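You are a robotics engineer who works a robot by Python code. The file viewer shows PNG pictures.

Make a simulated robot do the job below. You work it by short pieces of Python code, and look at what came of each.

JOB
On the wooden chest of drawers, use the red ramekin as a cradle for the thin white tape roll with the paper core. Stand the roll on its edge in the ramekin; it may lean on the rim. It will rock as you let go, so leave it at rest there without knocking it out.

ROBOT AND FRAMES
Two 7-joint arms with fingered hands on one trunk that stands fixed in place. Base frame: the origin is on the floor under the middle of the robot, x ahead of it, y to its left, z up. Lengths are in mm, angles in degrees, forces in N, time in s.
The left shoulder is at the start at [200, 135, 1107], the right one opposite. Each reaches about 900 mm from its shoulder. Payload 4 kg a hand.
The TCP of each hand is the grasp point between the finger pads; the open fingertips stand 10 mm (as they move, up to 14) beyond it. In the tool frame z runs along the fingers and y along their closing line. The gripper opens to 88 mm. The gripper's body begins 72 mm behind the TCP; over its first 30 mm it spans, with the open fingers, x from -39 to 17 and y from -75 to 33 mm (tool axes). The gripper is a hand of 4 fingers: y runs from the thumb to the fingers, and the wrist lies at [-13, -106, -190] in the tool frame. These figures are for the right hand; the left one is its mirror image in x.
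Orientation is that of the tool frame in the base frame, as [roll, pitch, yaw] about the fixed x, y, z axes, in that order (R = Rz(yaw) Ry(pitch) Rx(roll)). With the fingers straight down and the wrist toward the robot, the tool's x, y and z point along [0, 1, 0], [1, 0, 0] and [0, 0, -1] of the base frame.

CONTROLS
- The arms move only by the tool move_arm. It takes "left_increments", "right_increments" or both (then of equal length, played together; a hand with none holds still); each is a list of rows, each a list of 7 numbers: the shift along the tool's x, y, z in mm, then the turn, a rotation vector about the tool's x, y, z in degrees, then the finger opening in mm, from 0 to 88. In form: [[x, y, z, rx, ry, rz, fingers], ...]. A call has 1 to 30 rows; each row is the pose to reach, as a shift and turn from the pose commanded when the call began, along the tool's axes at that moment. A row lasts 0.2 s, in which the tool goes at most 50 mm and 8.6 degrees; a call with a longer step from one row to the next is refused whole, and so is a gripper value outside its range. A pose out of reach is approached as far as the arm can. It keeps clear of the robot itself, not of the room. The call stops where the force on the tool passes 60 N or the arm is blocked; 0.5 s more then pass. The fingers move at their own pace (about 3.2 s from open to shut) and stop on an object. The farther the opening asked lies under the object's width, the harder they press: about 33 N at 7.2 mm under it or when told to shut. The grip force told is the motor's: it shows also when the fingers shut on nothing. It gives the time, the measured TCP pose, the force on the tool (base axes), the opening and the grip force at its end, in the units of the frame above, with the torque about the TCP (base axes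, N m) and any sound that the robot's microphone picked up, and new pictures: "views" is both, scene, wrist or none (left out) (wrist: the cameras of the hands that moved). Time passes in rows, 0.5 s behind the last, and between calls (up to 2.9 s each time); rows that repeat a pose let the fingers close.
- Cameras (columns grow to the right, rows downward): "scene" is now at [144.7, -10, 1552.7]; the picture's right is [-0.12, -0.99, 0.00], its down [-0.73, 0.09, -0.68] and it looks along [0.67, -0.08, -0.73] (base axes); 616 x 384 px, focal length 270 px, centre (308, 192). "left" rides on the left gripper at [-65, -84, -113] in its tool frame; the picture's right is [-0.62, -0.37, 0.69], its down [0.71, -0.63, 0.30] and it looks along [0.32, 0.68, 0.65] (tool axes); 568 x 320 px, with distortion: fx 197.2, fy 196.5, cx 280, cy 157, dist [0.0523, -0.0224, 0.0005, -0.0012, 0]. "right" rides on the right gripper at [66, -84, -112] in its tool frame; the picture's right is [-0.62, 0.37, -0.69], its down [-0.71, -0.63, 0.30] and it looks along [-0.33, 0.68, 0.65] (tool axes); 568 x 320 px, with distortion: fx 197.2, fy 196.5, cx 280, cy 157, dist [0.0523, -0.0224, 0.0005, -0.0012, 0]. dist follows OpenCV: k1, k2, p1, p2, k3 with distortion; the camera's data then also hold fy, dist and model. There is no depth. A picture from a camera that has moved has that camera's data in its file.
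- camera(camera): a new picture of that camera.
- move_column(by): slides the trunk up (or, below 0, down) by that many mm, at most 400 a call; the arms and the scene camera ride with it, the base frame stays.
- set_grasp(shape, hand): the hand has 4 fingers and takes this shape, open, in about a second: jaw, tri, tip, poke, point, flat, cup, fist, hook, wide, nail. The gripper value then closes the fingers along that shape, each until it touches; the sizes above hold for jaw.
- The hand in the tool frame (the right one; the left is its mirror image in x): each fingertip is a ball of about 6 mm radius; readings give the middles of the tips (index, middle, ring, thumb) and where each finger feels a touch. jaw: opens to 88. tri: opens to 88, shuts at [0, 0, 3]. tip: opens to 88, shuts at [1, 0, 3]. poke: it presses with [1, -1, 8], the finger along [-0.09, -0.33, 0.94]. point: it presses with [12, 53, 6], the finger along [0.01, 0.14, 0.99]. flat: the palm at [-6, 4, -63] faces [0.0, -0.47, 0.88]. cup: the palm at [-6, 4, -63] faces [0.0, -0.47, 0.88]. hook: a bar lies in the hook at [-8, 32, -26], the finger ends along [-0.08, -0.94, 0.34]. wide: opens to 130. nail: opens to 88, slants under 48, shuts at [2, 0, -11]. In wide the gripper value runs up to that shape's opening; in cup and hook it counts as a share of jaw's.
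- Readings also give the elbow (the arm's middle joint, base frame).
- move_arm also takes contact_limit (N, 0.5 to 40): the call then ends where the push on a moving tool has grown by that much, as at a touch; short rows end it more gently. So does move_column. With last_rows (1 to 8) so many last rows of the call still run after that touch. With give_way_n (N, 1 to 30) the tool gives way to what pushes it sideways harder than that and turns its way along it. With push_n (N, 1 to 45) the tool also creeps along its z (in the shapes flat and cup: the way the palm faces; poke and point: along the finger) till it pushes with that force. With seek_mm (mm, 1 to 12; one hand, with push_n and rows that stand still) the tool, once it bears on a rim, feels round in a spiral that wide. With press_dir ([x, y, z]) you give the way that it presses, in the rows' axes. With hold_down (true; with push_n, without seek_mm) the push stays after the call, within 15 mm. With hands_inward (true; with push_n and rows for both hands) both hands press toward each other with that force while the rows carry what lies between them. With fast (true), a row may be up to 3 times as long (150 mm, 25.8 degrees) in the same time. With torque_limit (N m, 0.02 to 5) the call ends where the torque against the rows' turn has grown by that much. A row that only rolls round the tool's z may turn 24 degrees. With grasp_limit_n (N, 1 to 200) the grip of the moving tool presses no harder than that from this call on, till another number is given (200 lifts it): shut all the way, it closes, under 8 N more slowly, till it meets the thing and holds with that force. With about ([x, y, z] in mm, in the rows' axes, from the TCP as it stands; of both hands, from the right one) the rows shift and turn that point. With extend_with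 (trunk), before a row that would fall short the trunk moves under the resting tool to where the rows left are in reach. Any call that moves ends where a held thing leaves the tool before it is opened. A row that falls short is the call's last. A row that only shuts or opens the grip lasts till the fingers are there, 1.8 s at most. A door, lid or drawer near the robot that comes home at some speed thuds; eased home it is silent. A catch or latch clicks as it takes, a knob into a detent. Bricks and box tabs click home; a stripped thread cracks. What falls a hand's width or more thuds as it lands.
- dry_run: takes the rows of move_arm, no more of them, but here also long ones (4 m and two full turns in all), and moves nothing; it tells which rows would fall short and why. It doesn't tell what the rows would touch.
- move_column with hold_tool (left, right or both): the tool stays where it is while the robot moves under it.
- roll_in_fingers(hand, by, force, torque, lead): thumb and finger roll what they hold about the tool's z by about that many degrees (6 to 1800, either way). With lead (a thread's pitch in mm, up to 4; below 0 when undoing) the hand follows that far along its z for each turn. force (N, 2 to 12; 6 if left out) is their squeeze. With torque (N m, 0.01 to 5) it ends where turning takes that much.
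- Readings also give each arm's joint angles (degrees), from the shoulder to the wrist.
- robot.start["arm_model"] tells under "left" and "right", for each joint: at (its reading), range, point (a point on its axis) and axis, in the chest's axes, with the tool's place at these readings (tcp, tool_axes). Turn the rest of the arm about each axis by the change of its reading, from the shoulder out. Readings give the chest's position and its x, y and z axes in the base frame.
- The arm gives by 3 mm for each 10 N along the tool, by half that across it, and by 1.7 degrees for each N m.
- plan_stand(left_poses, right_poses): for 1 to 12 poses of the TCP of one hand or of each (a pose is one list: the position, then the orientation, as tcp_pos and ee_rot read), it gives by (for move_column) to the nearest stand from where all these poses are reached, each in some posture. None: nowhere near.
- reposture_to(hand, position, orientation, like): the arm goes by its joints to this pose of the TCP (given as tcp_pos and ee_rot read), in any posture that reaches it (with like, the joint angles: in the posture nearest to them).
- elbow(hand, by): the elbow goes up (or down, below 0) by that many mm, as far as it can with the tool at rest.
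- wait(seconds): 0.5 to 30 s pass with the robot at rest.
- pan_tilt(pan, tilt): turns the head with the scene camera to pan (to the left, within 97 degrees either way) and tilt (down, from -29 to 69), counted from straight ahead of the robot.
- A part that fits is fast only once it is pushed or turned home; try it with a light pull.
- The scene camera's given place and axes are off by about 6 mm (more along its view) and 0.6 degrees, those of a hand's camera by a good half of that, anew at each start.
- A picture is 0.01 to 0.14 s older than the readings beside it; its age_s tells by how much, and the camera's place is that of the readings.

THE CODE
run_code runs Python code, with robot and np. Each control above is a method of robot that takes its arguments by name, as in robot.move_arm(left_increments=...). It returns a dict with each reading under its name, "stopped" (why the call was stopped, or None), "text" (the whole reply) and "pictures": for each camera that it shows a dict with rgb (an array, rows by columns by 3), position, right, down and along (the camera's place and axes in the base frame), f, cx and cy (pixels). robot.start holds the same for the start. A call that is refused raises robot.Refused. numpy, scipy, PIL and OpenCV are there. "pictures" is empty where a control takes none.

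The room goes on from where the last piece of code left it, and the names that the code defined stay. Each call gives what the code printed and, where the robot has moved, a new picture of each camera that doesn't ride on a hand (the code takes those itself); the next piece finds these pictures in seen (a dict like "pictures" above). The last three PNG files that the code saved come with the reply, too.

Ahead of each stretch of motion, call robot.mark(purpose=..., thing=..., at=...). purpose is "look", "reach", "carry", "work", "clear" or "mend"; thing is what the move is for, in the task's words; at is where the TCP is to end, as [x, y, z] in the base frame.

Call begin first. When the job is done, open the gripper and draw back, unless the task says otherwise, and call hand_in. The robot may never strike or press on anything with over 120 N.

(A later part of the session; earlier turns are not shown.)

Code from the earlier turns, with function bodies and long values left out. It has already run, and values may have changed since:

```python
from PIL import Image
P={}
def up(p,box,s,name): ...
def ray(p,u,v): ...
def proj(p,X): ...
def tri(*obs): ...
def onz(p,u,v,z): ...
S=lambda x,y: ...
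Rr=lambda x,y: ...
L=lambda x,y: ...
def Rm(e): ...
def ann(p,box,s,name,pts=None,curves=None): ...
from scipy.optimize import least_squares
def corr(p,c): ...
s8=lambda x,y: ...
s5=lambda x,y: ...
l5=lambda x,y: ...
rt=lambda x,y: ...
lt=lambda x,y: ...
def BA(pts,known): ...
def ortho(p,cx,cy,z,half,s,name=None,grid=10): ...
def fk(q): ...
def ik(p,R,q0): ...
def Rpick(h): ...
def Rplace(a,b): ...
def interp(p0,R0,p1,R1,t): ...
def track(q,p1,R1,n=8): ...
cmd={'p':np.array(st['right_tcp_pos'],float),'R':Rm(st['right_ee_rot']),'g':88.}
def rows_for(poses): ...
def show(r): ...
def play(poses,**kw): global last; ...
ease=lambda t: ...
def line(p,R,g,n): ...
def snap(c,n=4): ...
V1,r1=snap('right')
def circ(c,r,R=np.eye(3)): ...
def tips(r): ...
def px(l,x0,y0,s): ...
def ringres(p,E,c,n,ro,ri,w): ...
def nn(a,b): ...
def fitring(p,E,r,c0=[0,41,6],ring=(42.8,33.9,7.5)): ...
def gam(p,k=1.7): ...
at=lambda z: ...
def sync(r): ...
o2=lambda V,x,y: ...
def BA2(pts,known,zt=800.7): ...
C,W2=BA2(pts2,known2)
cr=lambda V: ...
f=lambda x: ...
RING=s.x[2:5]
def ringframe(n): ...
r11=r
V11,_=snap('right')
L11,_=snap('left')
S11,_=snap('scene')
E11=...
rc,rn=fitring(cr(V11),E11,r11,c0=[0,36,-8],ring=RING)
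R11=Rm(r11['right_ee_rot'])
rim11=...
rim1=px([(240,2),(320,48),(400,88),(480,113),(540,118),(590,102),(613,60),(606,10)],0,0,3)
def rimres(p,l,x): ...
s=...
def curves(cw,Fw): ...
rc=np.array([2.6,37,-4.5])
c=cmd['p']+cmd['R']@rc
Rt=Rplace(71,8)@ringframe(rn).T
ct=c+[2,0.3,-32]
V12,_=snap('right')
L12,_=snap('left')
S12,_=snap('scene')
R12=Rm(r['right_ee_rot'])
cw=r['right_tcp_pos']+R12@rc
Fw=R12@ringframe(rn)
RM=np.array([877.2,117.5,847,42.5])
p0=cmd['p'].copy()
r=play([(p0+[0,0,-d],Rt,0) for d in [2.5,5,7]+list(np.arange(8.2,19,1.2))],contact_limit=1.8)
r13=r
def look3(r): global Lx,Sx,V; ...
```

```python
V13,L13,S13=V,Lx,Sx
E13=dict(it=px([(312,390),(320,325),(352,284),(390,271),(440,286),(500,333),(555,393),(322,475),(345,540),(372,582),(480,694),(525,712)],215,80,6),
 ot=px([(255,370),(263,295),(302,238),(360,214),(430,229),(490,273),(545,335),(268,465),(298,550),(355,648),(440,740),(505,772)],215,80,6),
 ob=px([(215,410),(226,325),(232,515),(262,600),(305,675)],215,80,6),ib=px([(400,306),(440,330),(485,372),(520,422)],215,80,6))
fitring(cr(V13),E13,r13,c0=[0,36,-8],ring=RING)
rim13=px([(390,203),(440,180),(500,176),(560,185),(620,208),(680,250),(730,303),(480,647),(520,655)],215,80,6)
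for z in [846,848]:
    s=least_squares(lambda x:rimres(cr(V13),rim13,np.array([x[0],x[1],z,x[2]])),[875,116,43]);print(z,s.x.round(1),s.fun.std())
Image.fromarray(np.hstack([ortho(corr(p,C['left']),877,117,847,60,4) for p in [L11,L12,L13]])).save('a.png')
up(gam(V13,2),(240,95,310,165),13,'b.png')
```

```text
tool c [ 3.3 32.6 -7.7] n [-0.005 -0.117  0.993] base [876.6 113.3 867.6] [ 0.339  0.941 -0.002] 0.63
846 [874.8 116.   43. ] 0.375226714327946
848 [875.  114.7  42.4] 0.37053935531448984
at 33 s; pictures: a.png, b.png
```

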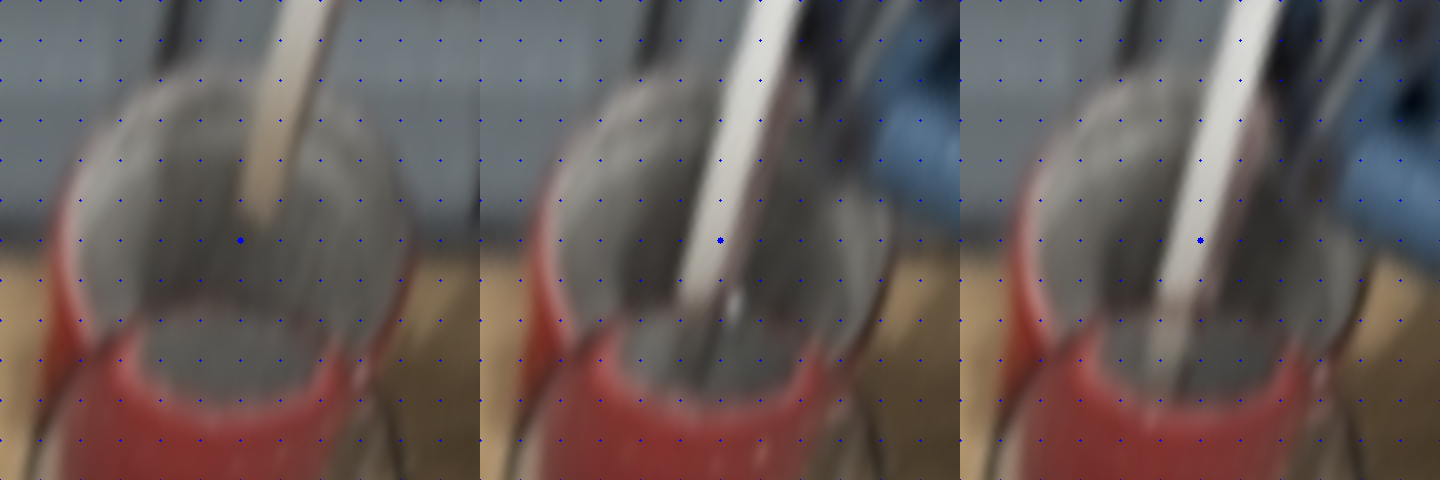

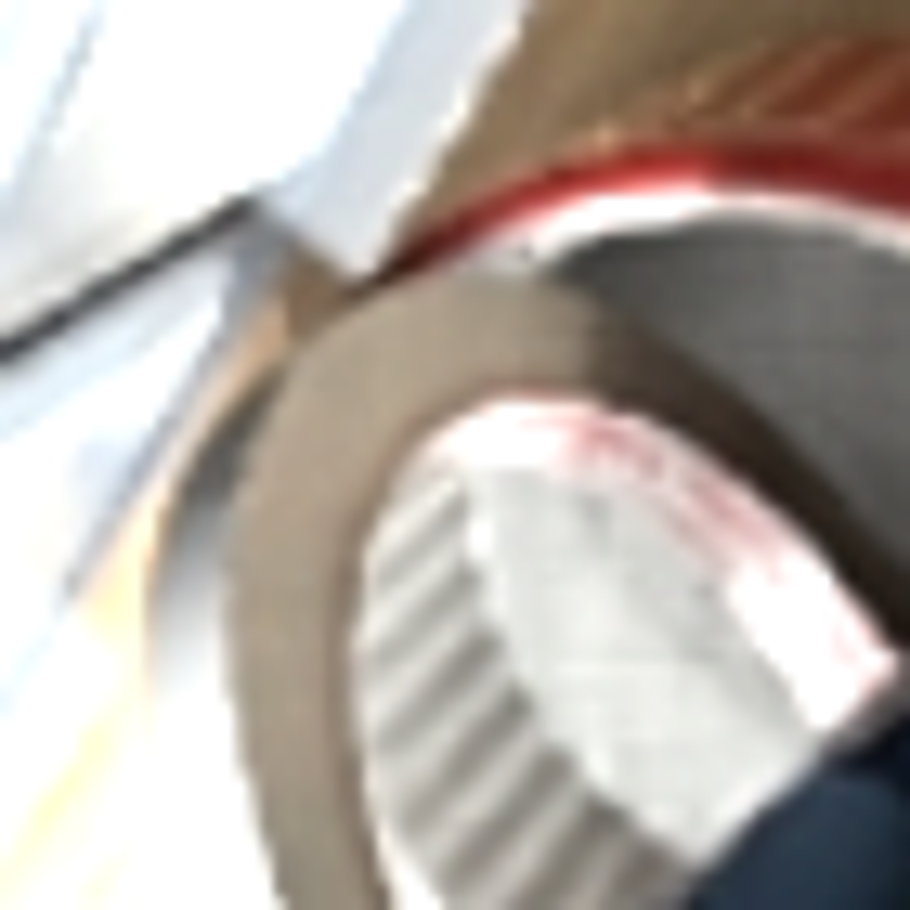

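```python
robot.mark(purpose="clear",thing="thin white tape roll",at=[790,-20,1000])
r=robot.move_arm(right_increments=[[0,0,0,0,0,0,g] for g in [13,17,21,25,29]]);show(r);sync(r);cmd['g']=29
look3(r)
```

```text
stopped None
time_s 34.8
right_tcp_pos [873.2, 127.0, 898.5]
right_ee_rot [-96.8, -8.2, -20.2]
right_force [0.1, -0.1, 0.0]
right_mean force [-0.23, 0.25, -0.12]
right_wrist_torque [0.02, -0.01, 0.03]
right_gripper_width 28.8
right_finger_force 0.2
right_shape nail
right_fingertips [[1.7, 21.2, -10.3], [-7.0, -3.9, -39.6], [-21.2, -5.5, -47.7], [1.1, -20.9, -10.8]]
right_joint angles [-22.3, 66.7, -21.9, 70.9, 92.3, 48.6, 54.4]
right_elbow [522.6, -15.8, 1219.3]
right joints allow a turn about the tool's z of [50.0, -170.0]
chest position [201.6, 1.6, 1104.0]
at 35 s; pictures: scene, a.png, b.png, c.png
```

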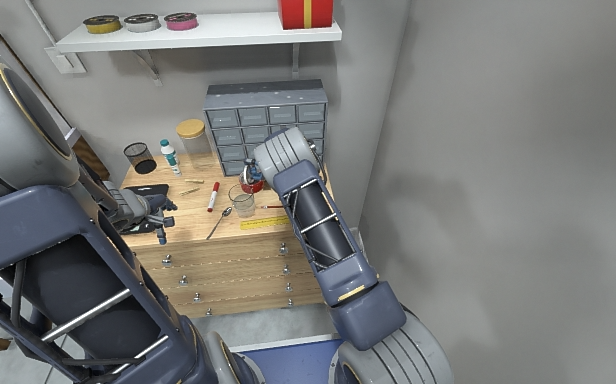

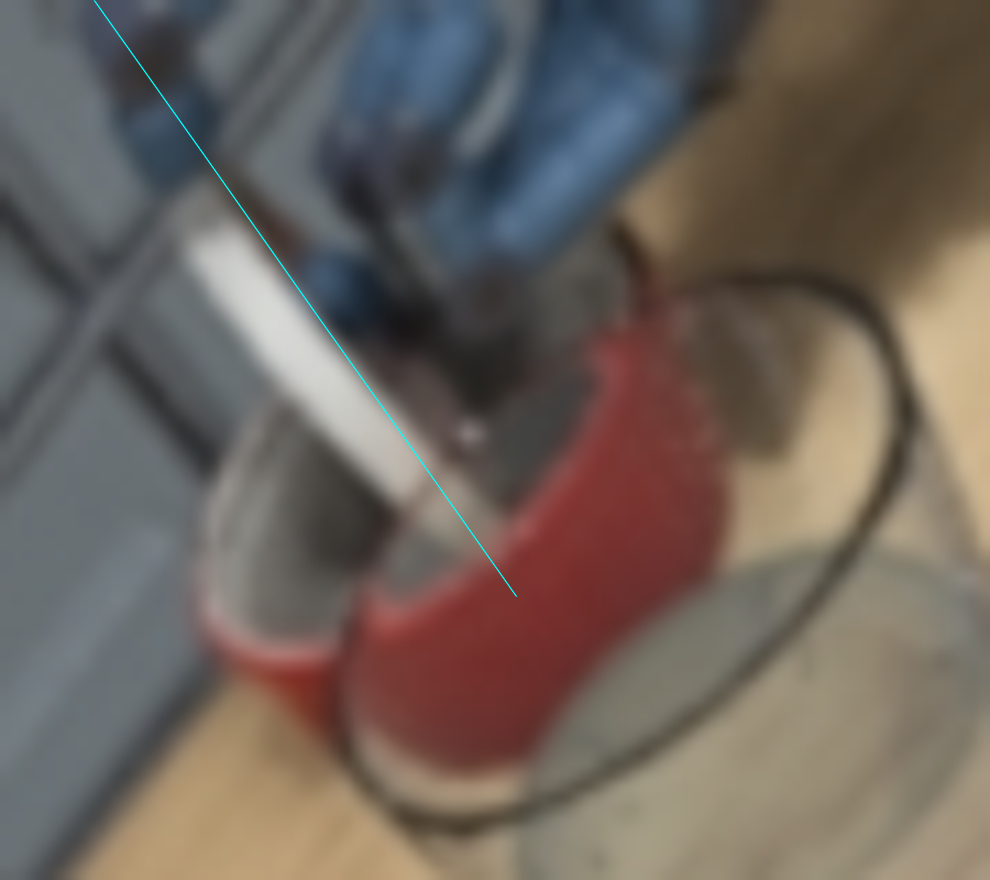

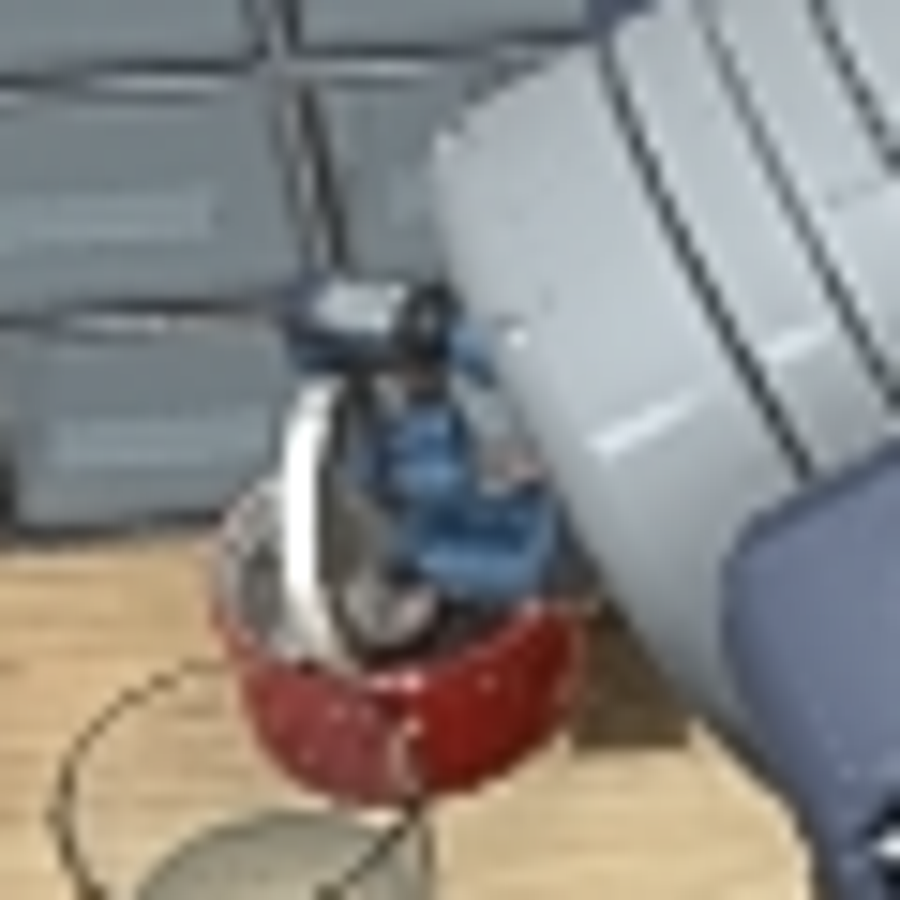

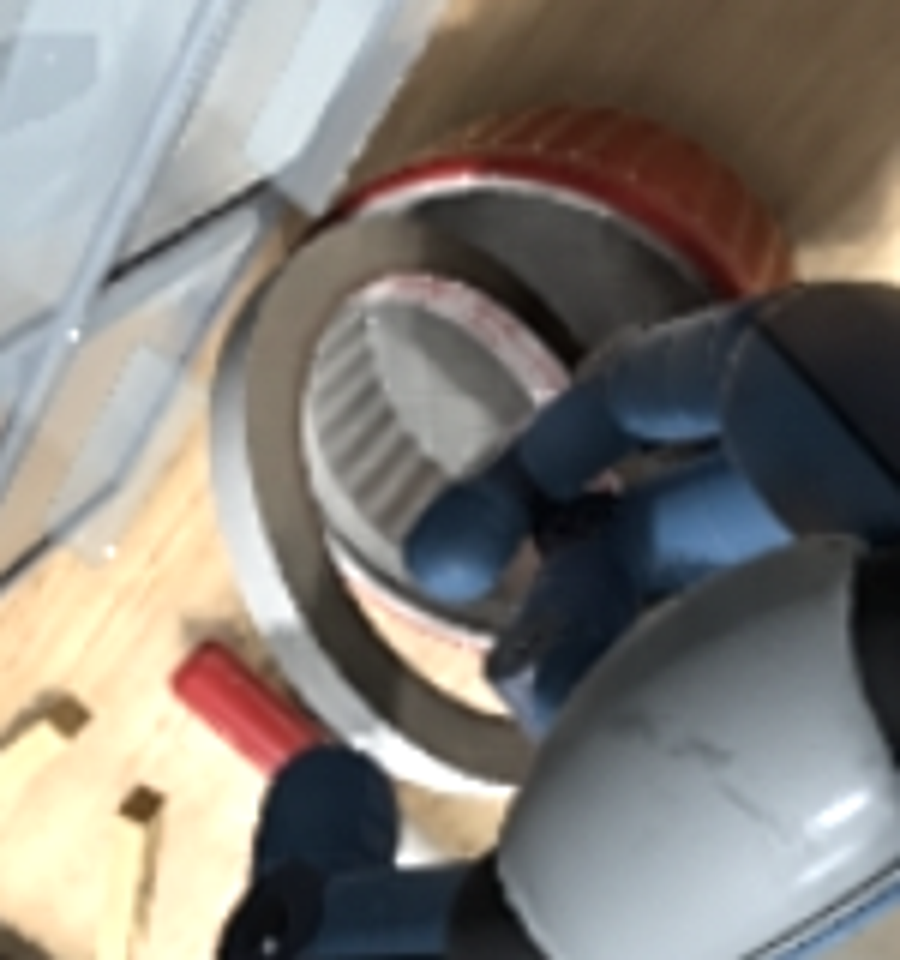

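```python
L14=Lx
p0=cmd['p'].copy();n=np.array([.34,.94,0]);p3=np.array([790,-20,1000.]);p1=p0-65*n+[0,0,3];p2=p0-110*n+[0,0,50]
path=[]
for t in np.linspace(0,1,17)[1:]:
    s=ease(t);p=(1-s)**3*p0+3*s*(1-s)**2*p1+3*s*s*(1-s)*p2+s**3*p3
    path.append((p,cmd['R'],29 if t<.4 else min(88,29+(t-.375)*110)))
r=play(path)
V,_=snap('right');L15,_=snap('left');S15,_=snap('scene')
up(V,(0,0,568,320),2,'a.png');up(S15,(200,140,350,250),8,'b.png')
Image.fromarray(np.hstack([np.array(Image.fromarray(p['rgb']).crop((300,0,390,80)).resize((630,560),Image.BICUBIC)) for p in [L14,L15]])).save('c.png')
```

```text
stopped None
time_s 38.5
right_tcp_pos [789.8, -20.6, 999.8]
right_ee_rot [-96.8, -8.3, -20.1]
right_force [-0.5, 0.5, 0.7]
right_wrist_torque [-0.02, 0.0, 0.02]
right_gripper_width 82.7
right_finger_force 0.0
right_shape nail
right_fingertips [[0.4, 49.0, 2.5], [-7.0, -3.9, -39.6], [-21.2, -5.5, -47.7], [0.5, -50.2, 0.7]]
right_joint angles [-14.1, 45.3, -26.8, 98.4, 86.0, 59.2, 41.2]
right_elbow [476.0, -83.8, 1336.5]
right joints allow a turn about the tool's z of [130.0, -200.0]
chest position [200.9, -0.1, 1105.6]
at 38 s; pictures: scene, a.png, b.png, c.png
```

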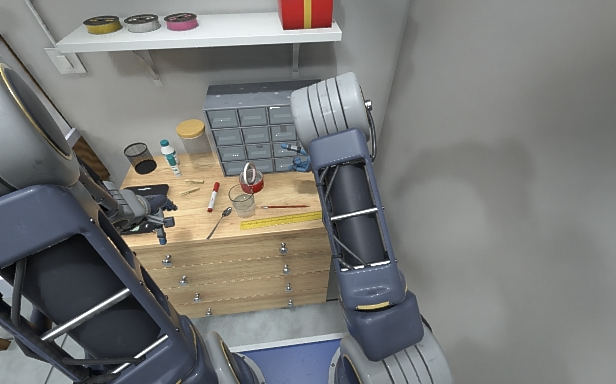

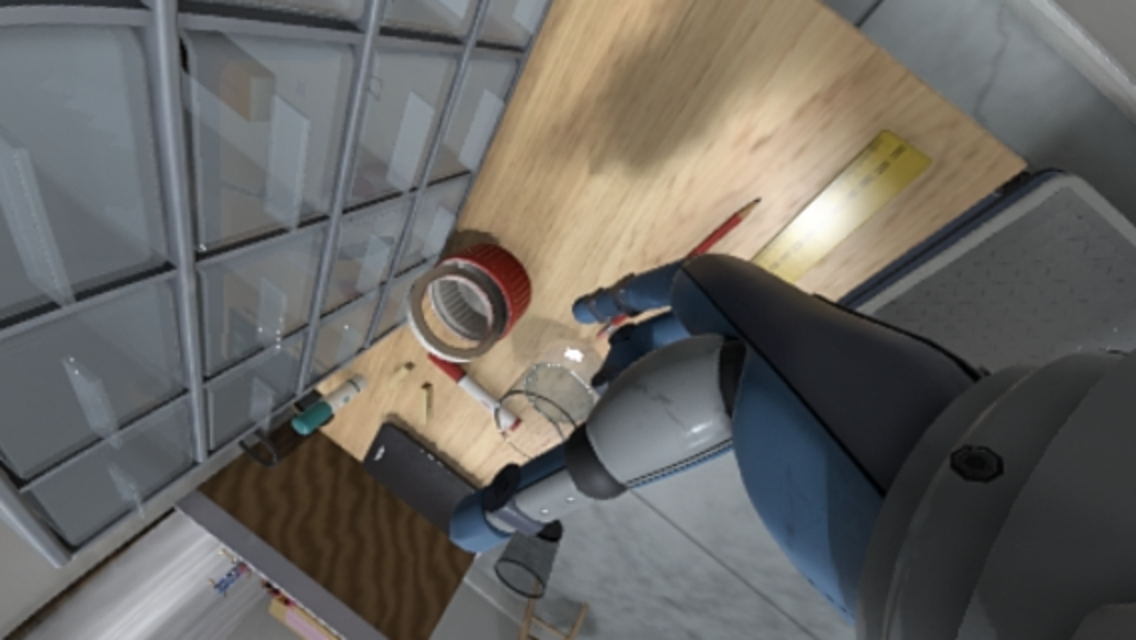

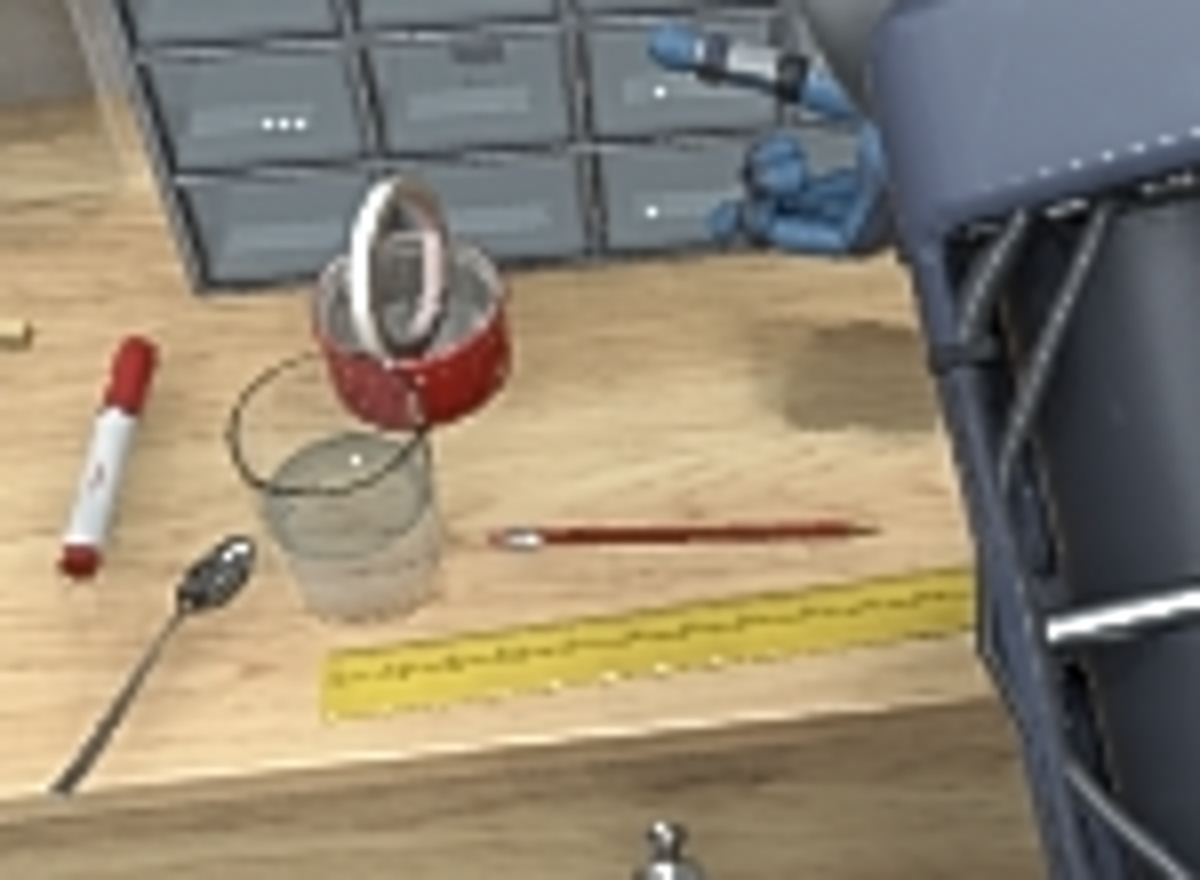

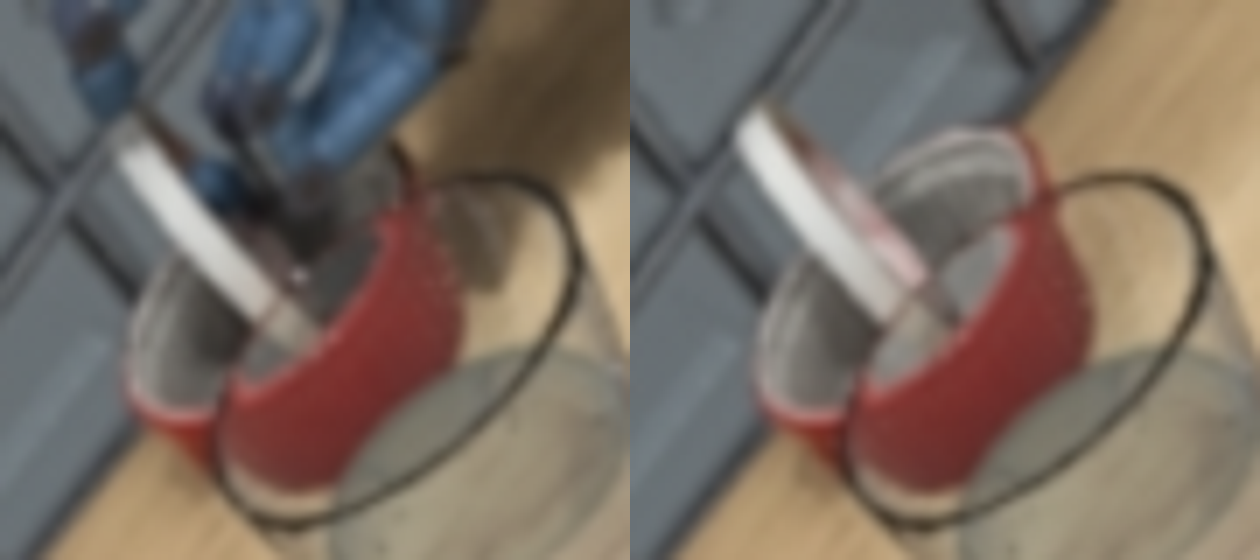

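```python
Va=V;robot.wait(seconds=3)
Vb,_=snap('right');L16,_=snap('left');S16,_=snap('scene')
big=lambda p,b,s:np.array(Image.fromarray(p['rgb']).crop(b).resize(((b[2]-b[0])*s,(b[3]-b[1])*s),Image.BICUBIC))
Image.fromarray(np.hstack([big(p,(195,112,275,192),7) for p in [Va,Vb]])).save('a.png')
Image.fromarray(np.hstack([big(p,(300,0,390,80),7) for p in [L15,L16]])).save('b.png')
Image.fromarray(np.hstack([big(p,(110,70,345,250),3) for p in [P['scene'],S16]])).save('c.png')
```

```text
at 41 s; pictures: scene, a.png, b.png, c.png
```

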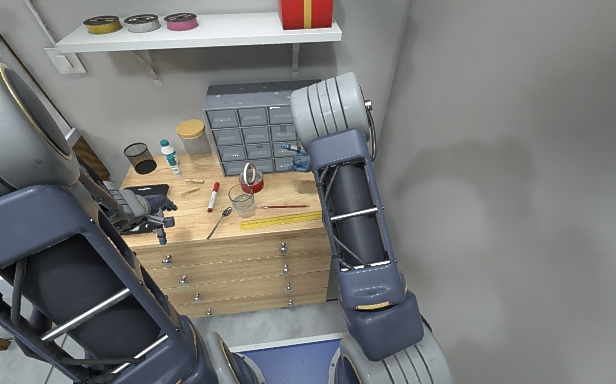

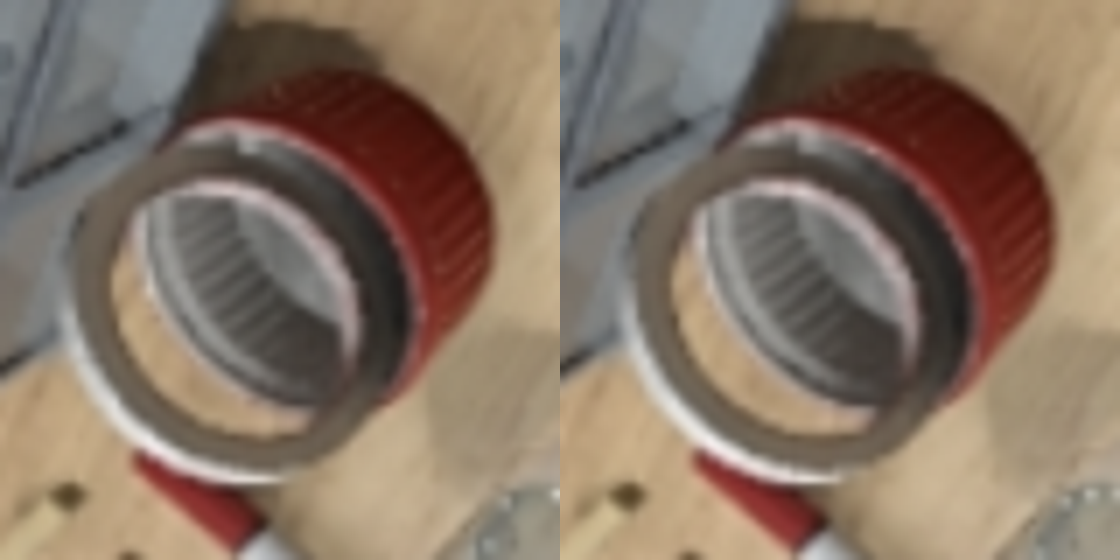

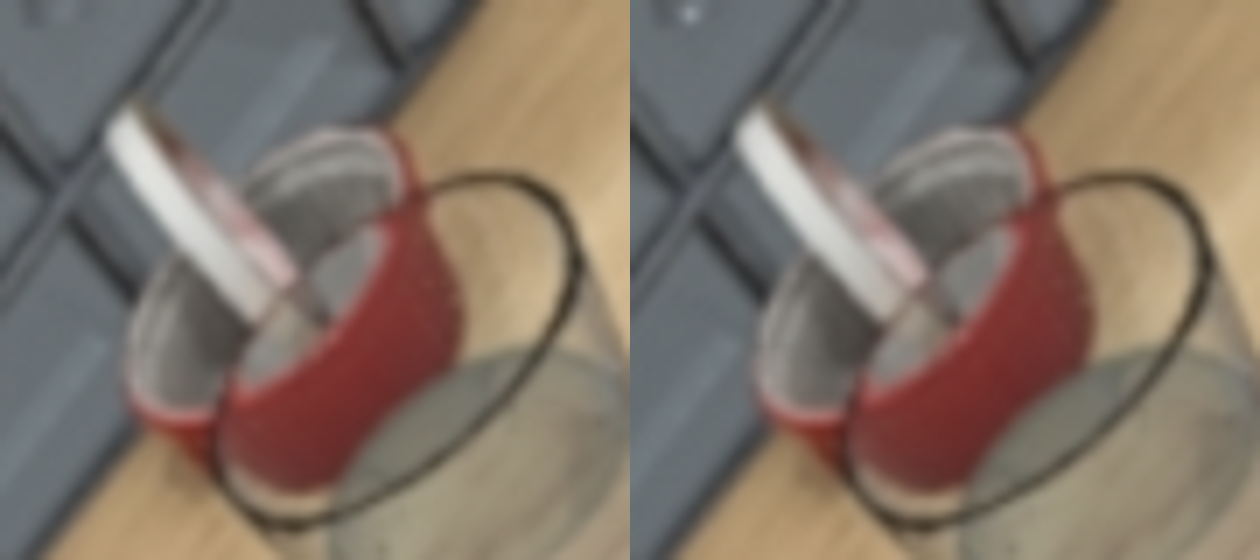

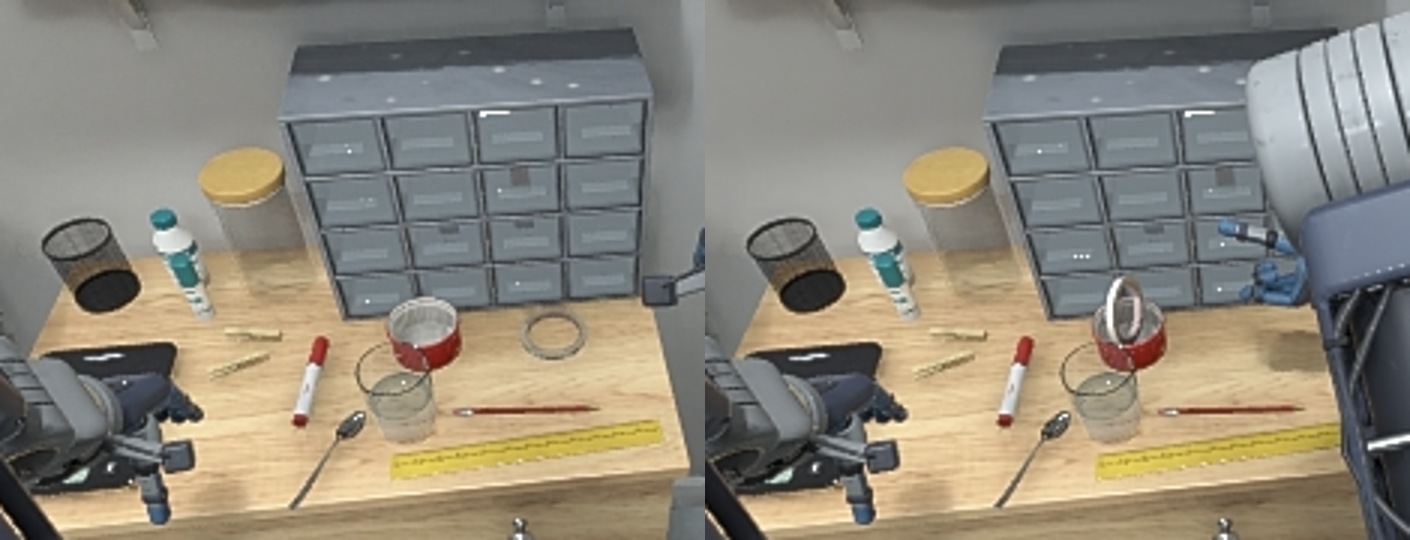

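Request:
hand_in()

```text
Handed in.
```

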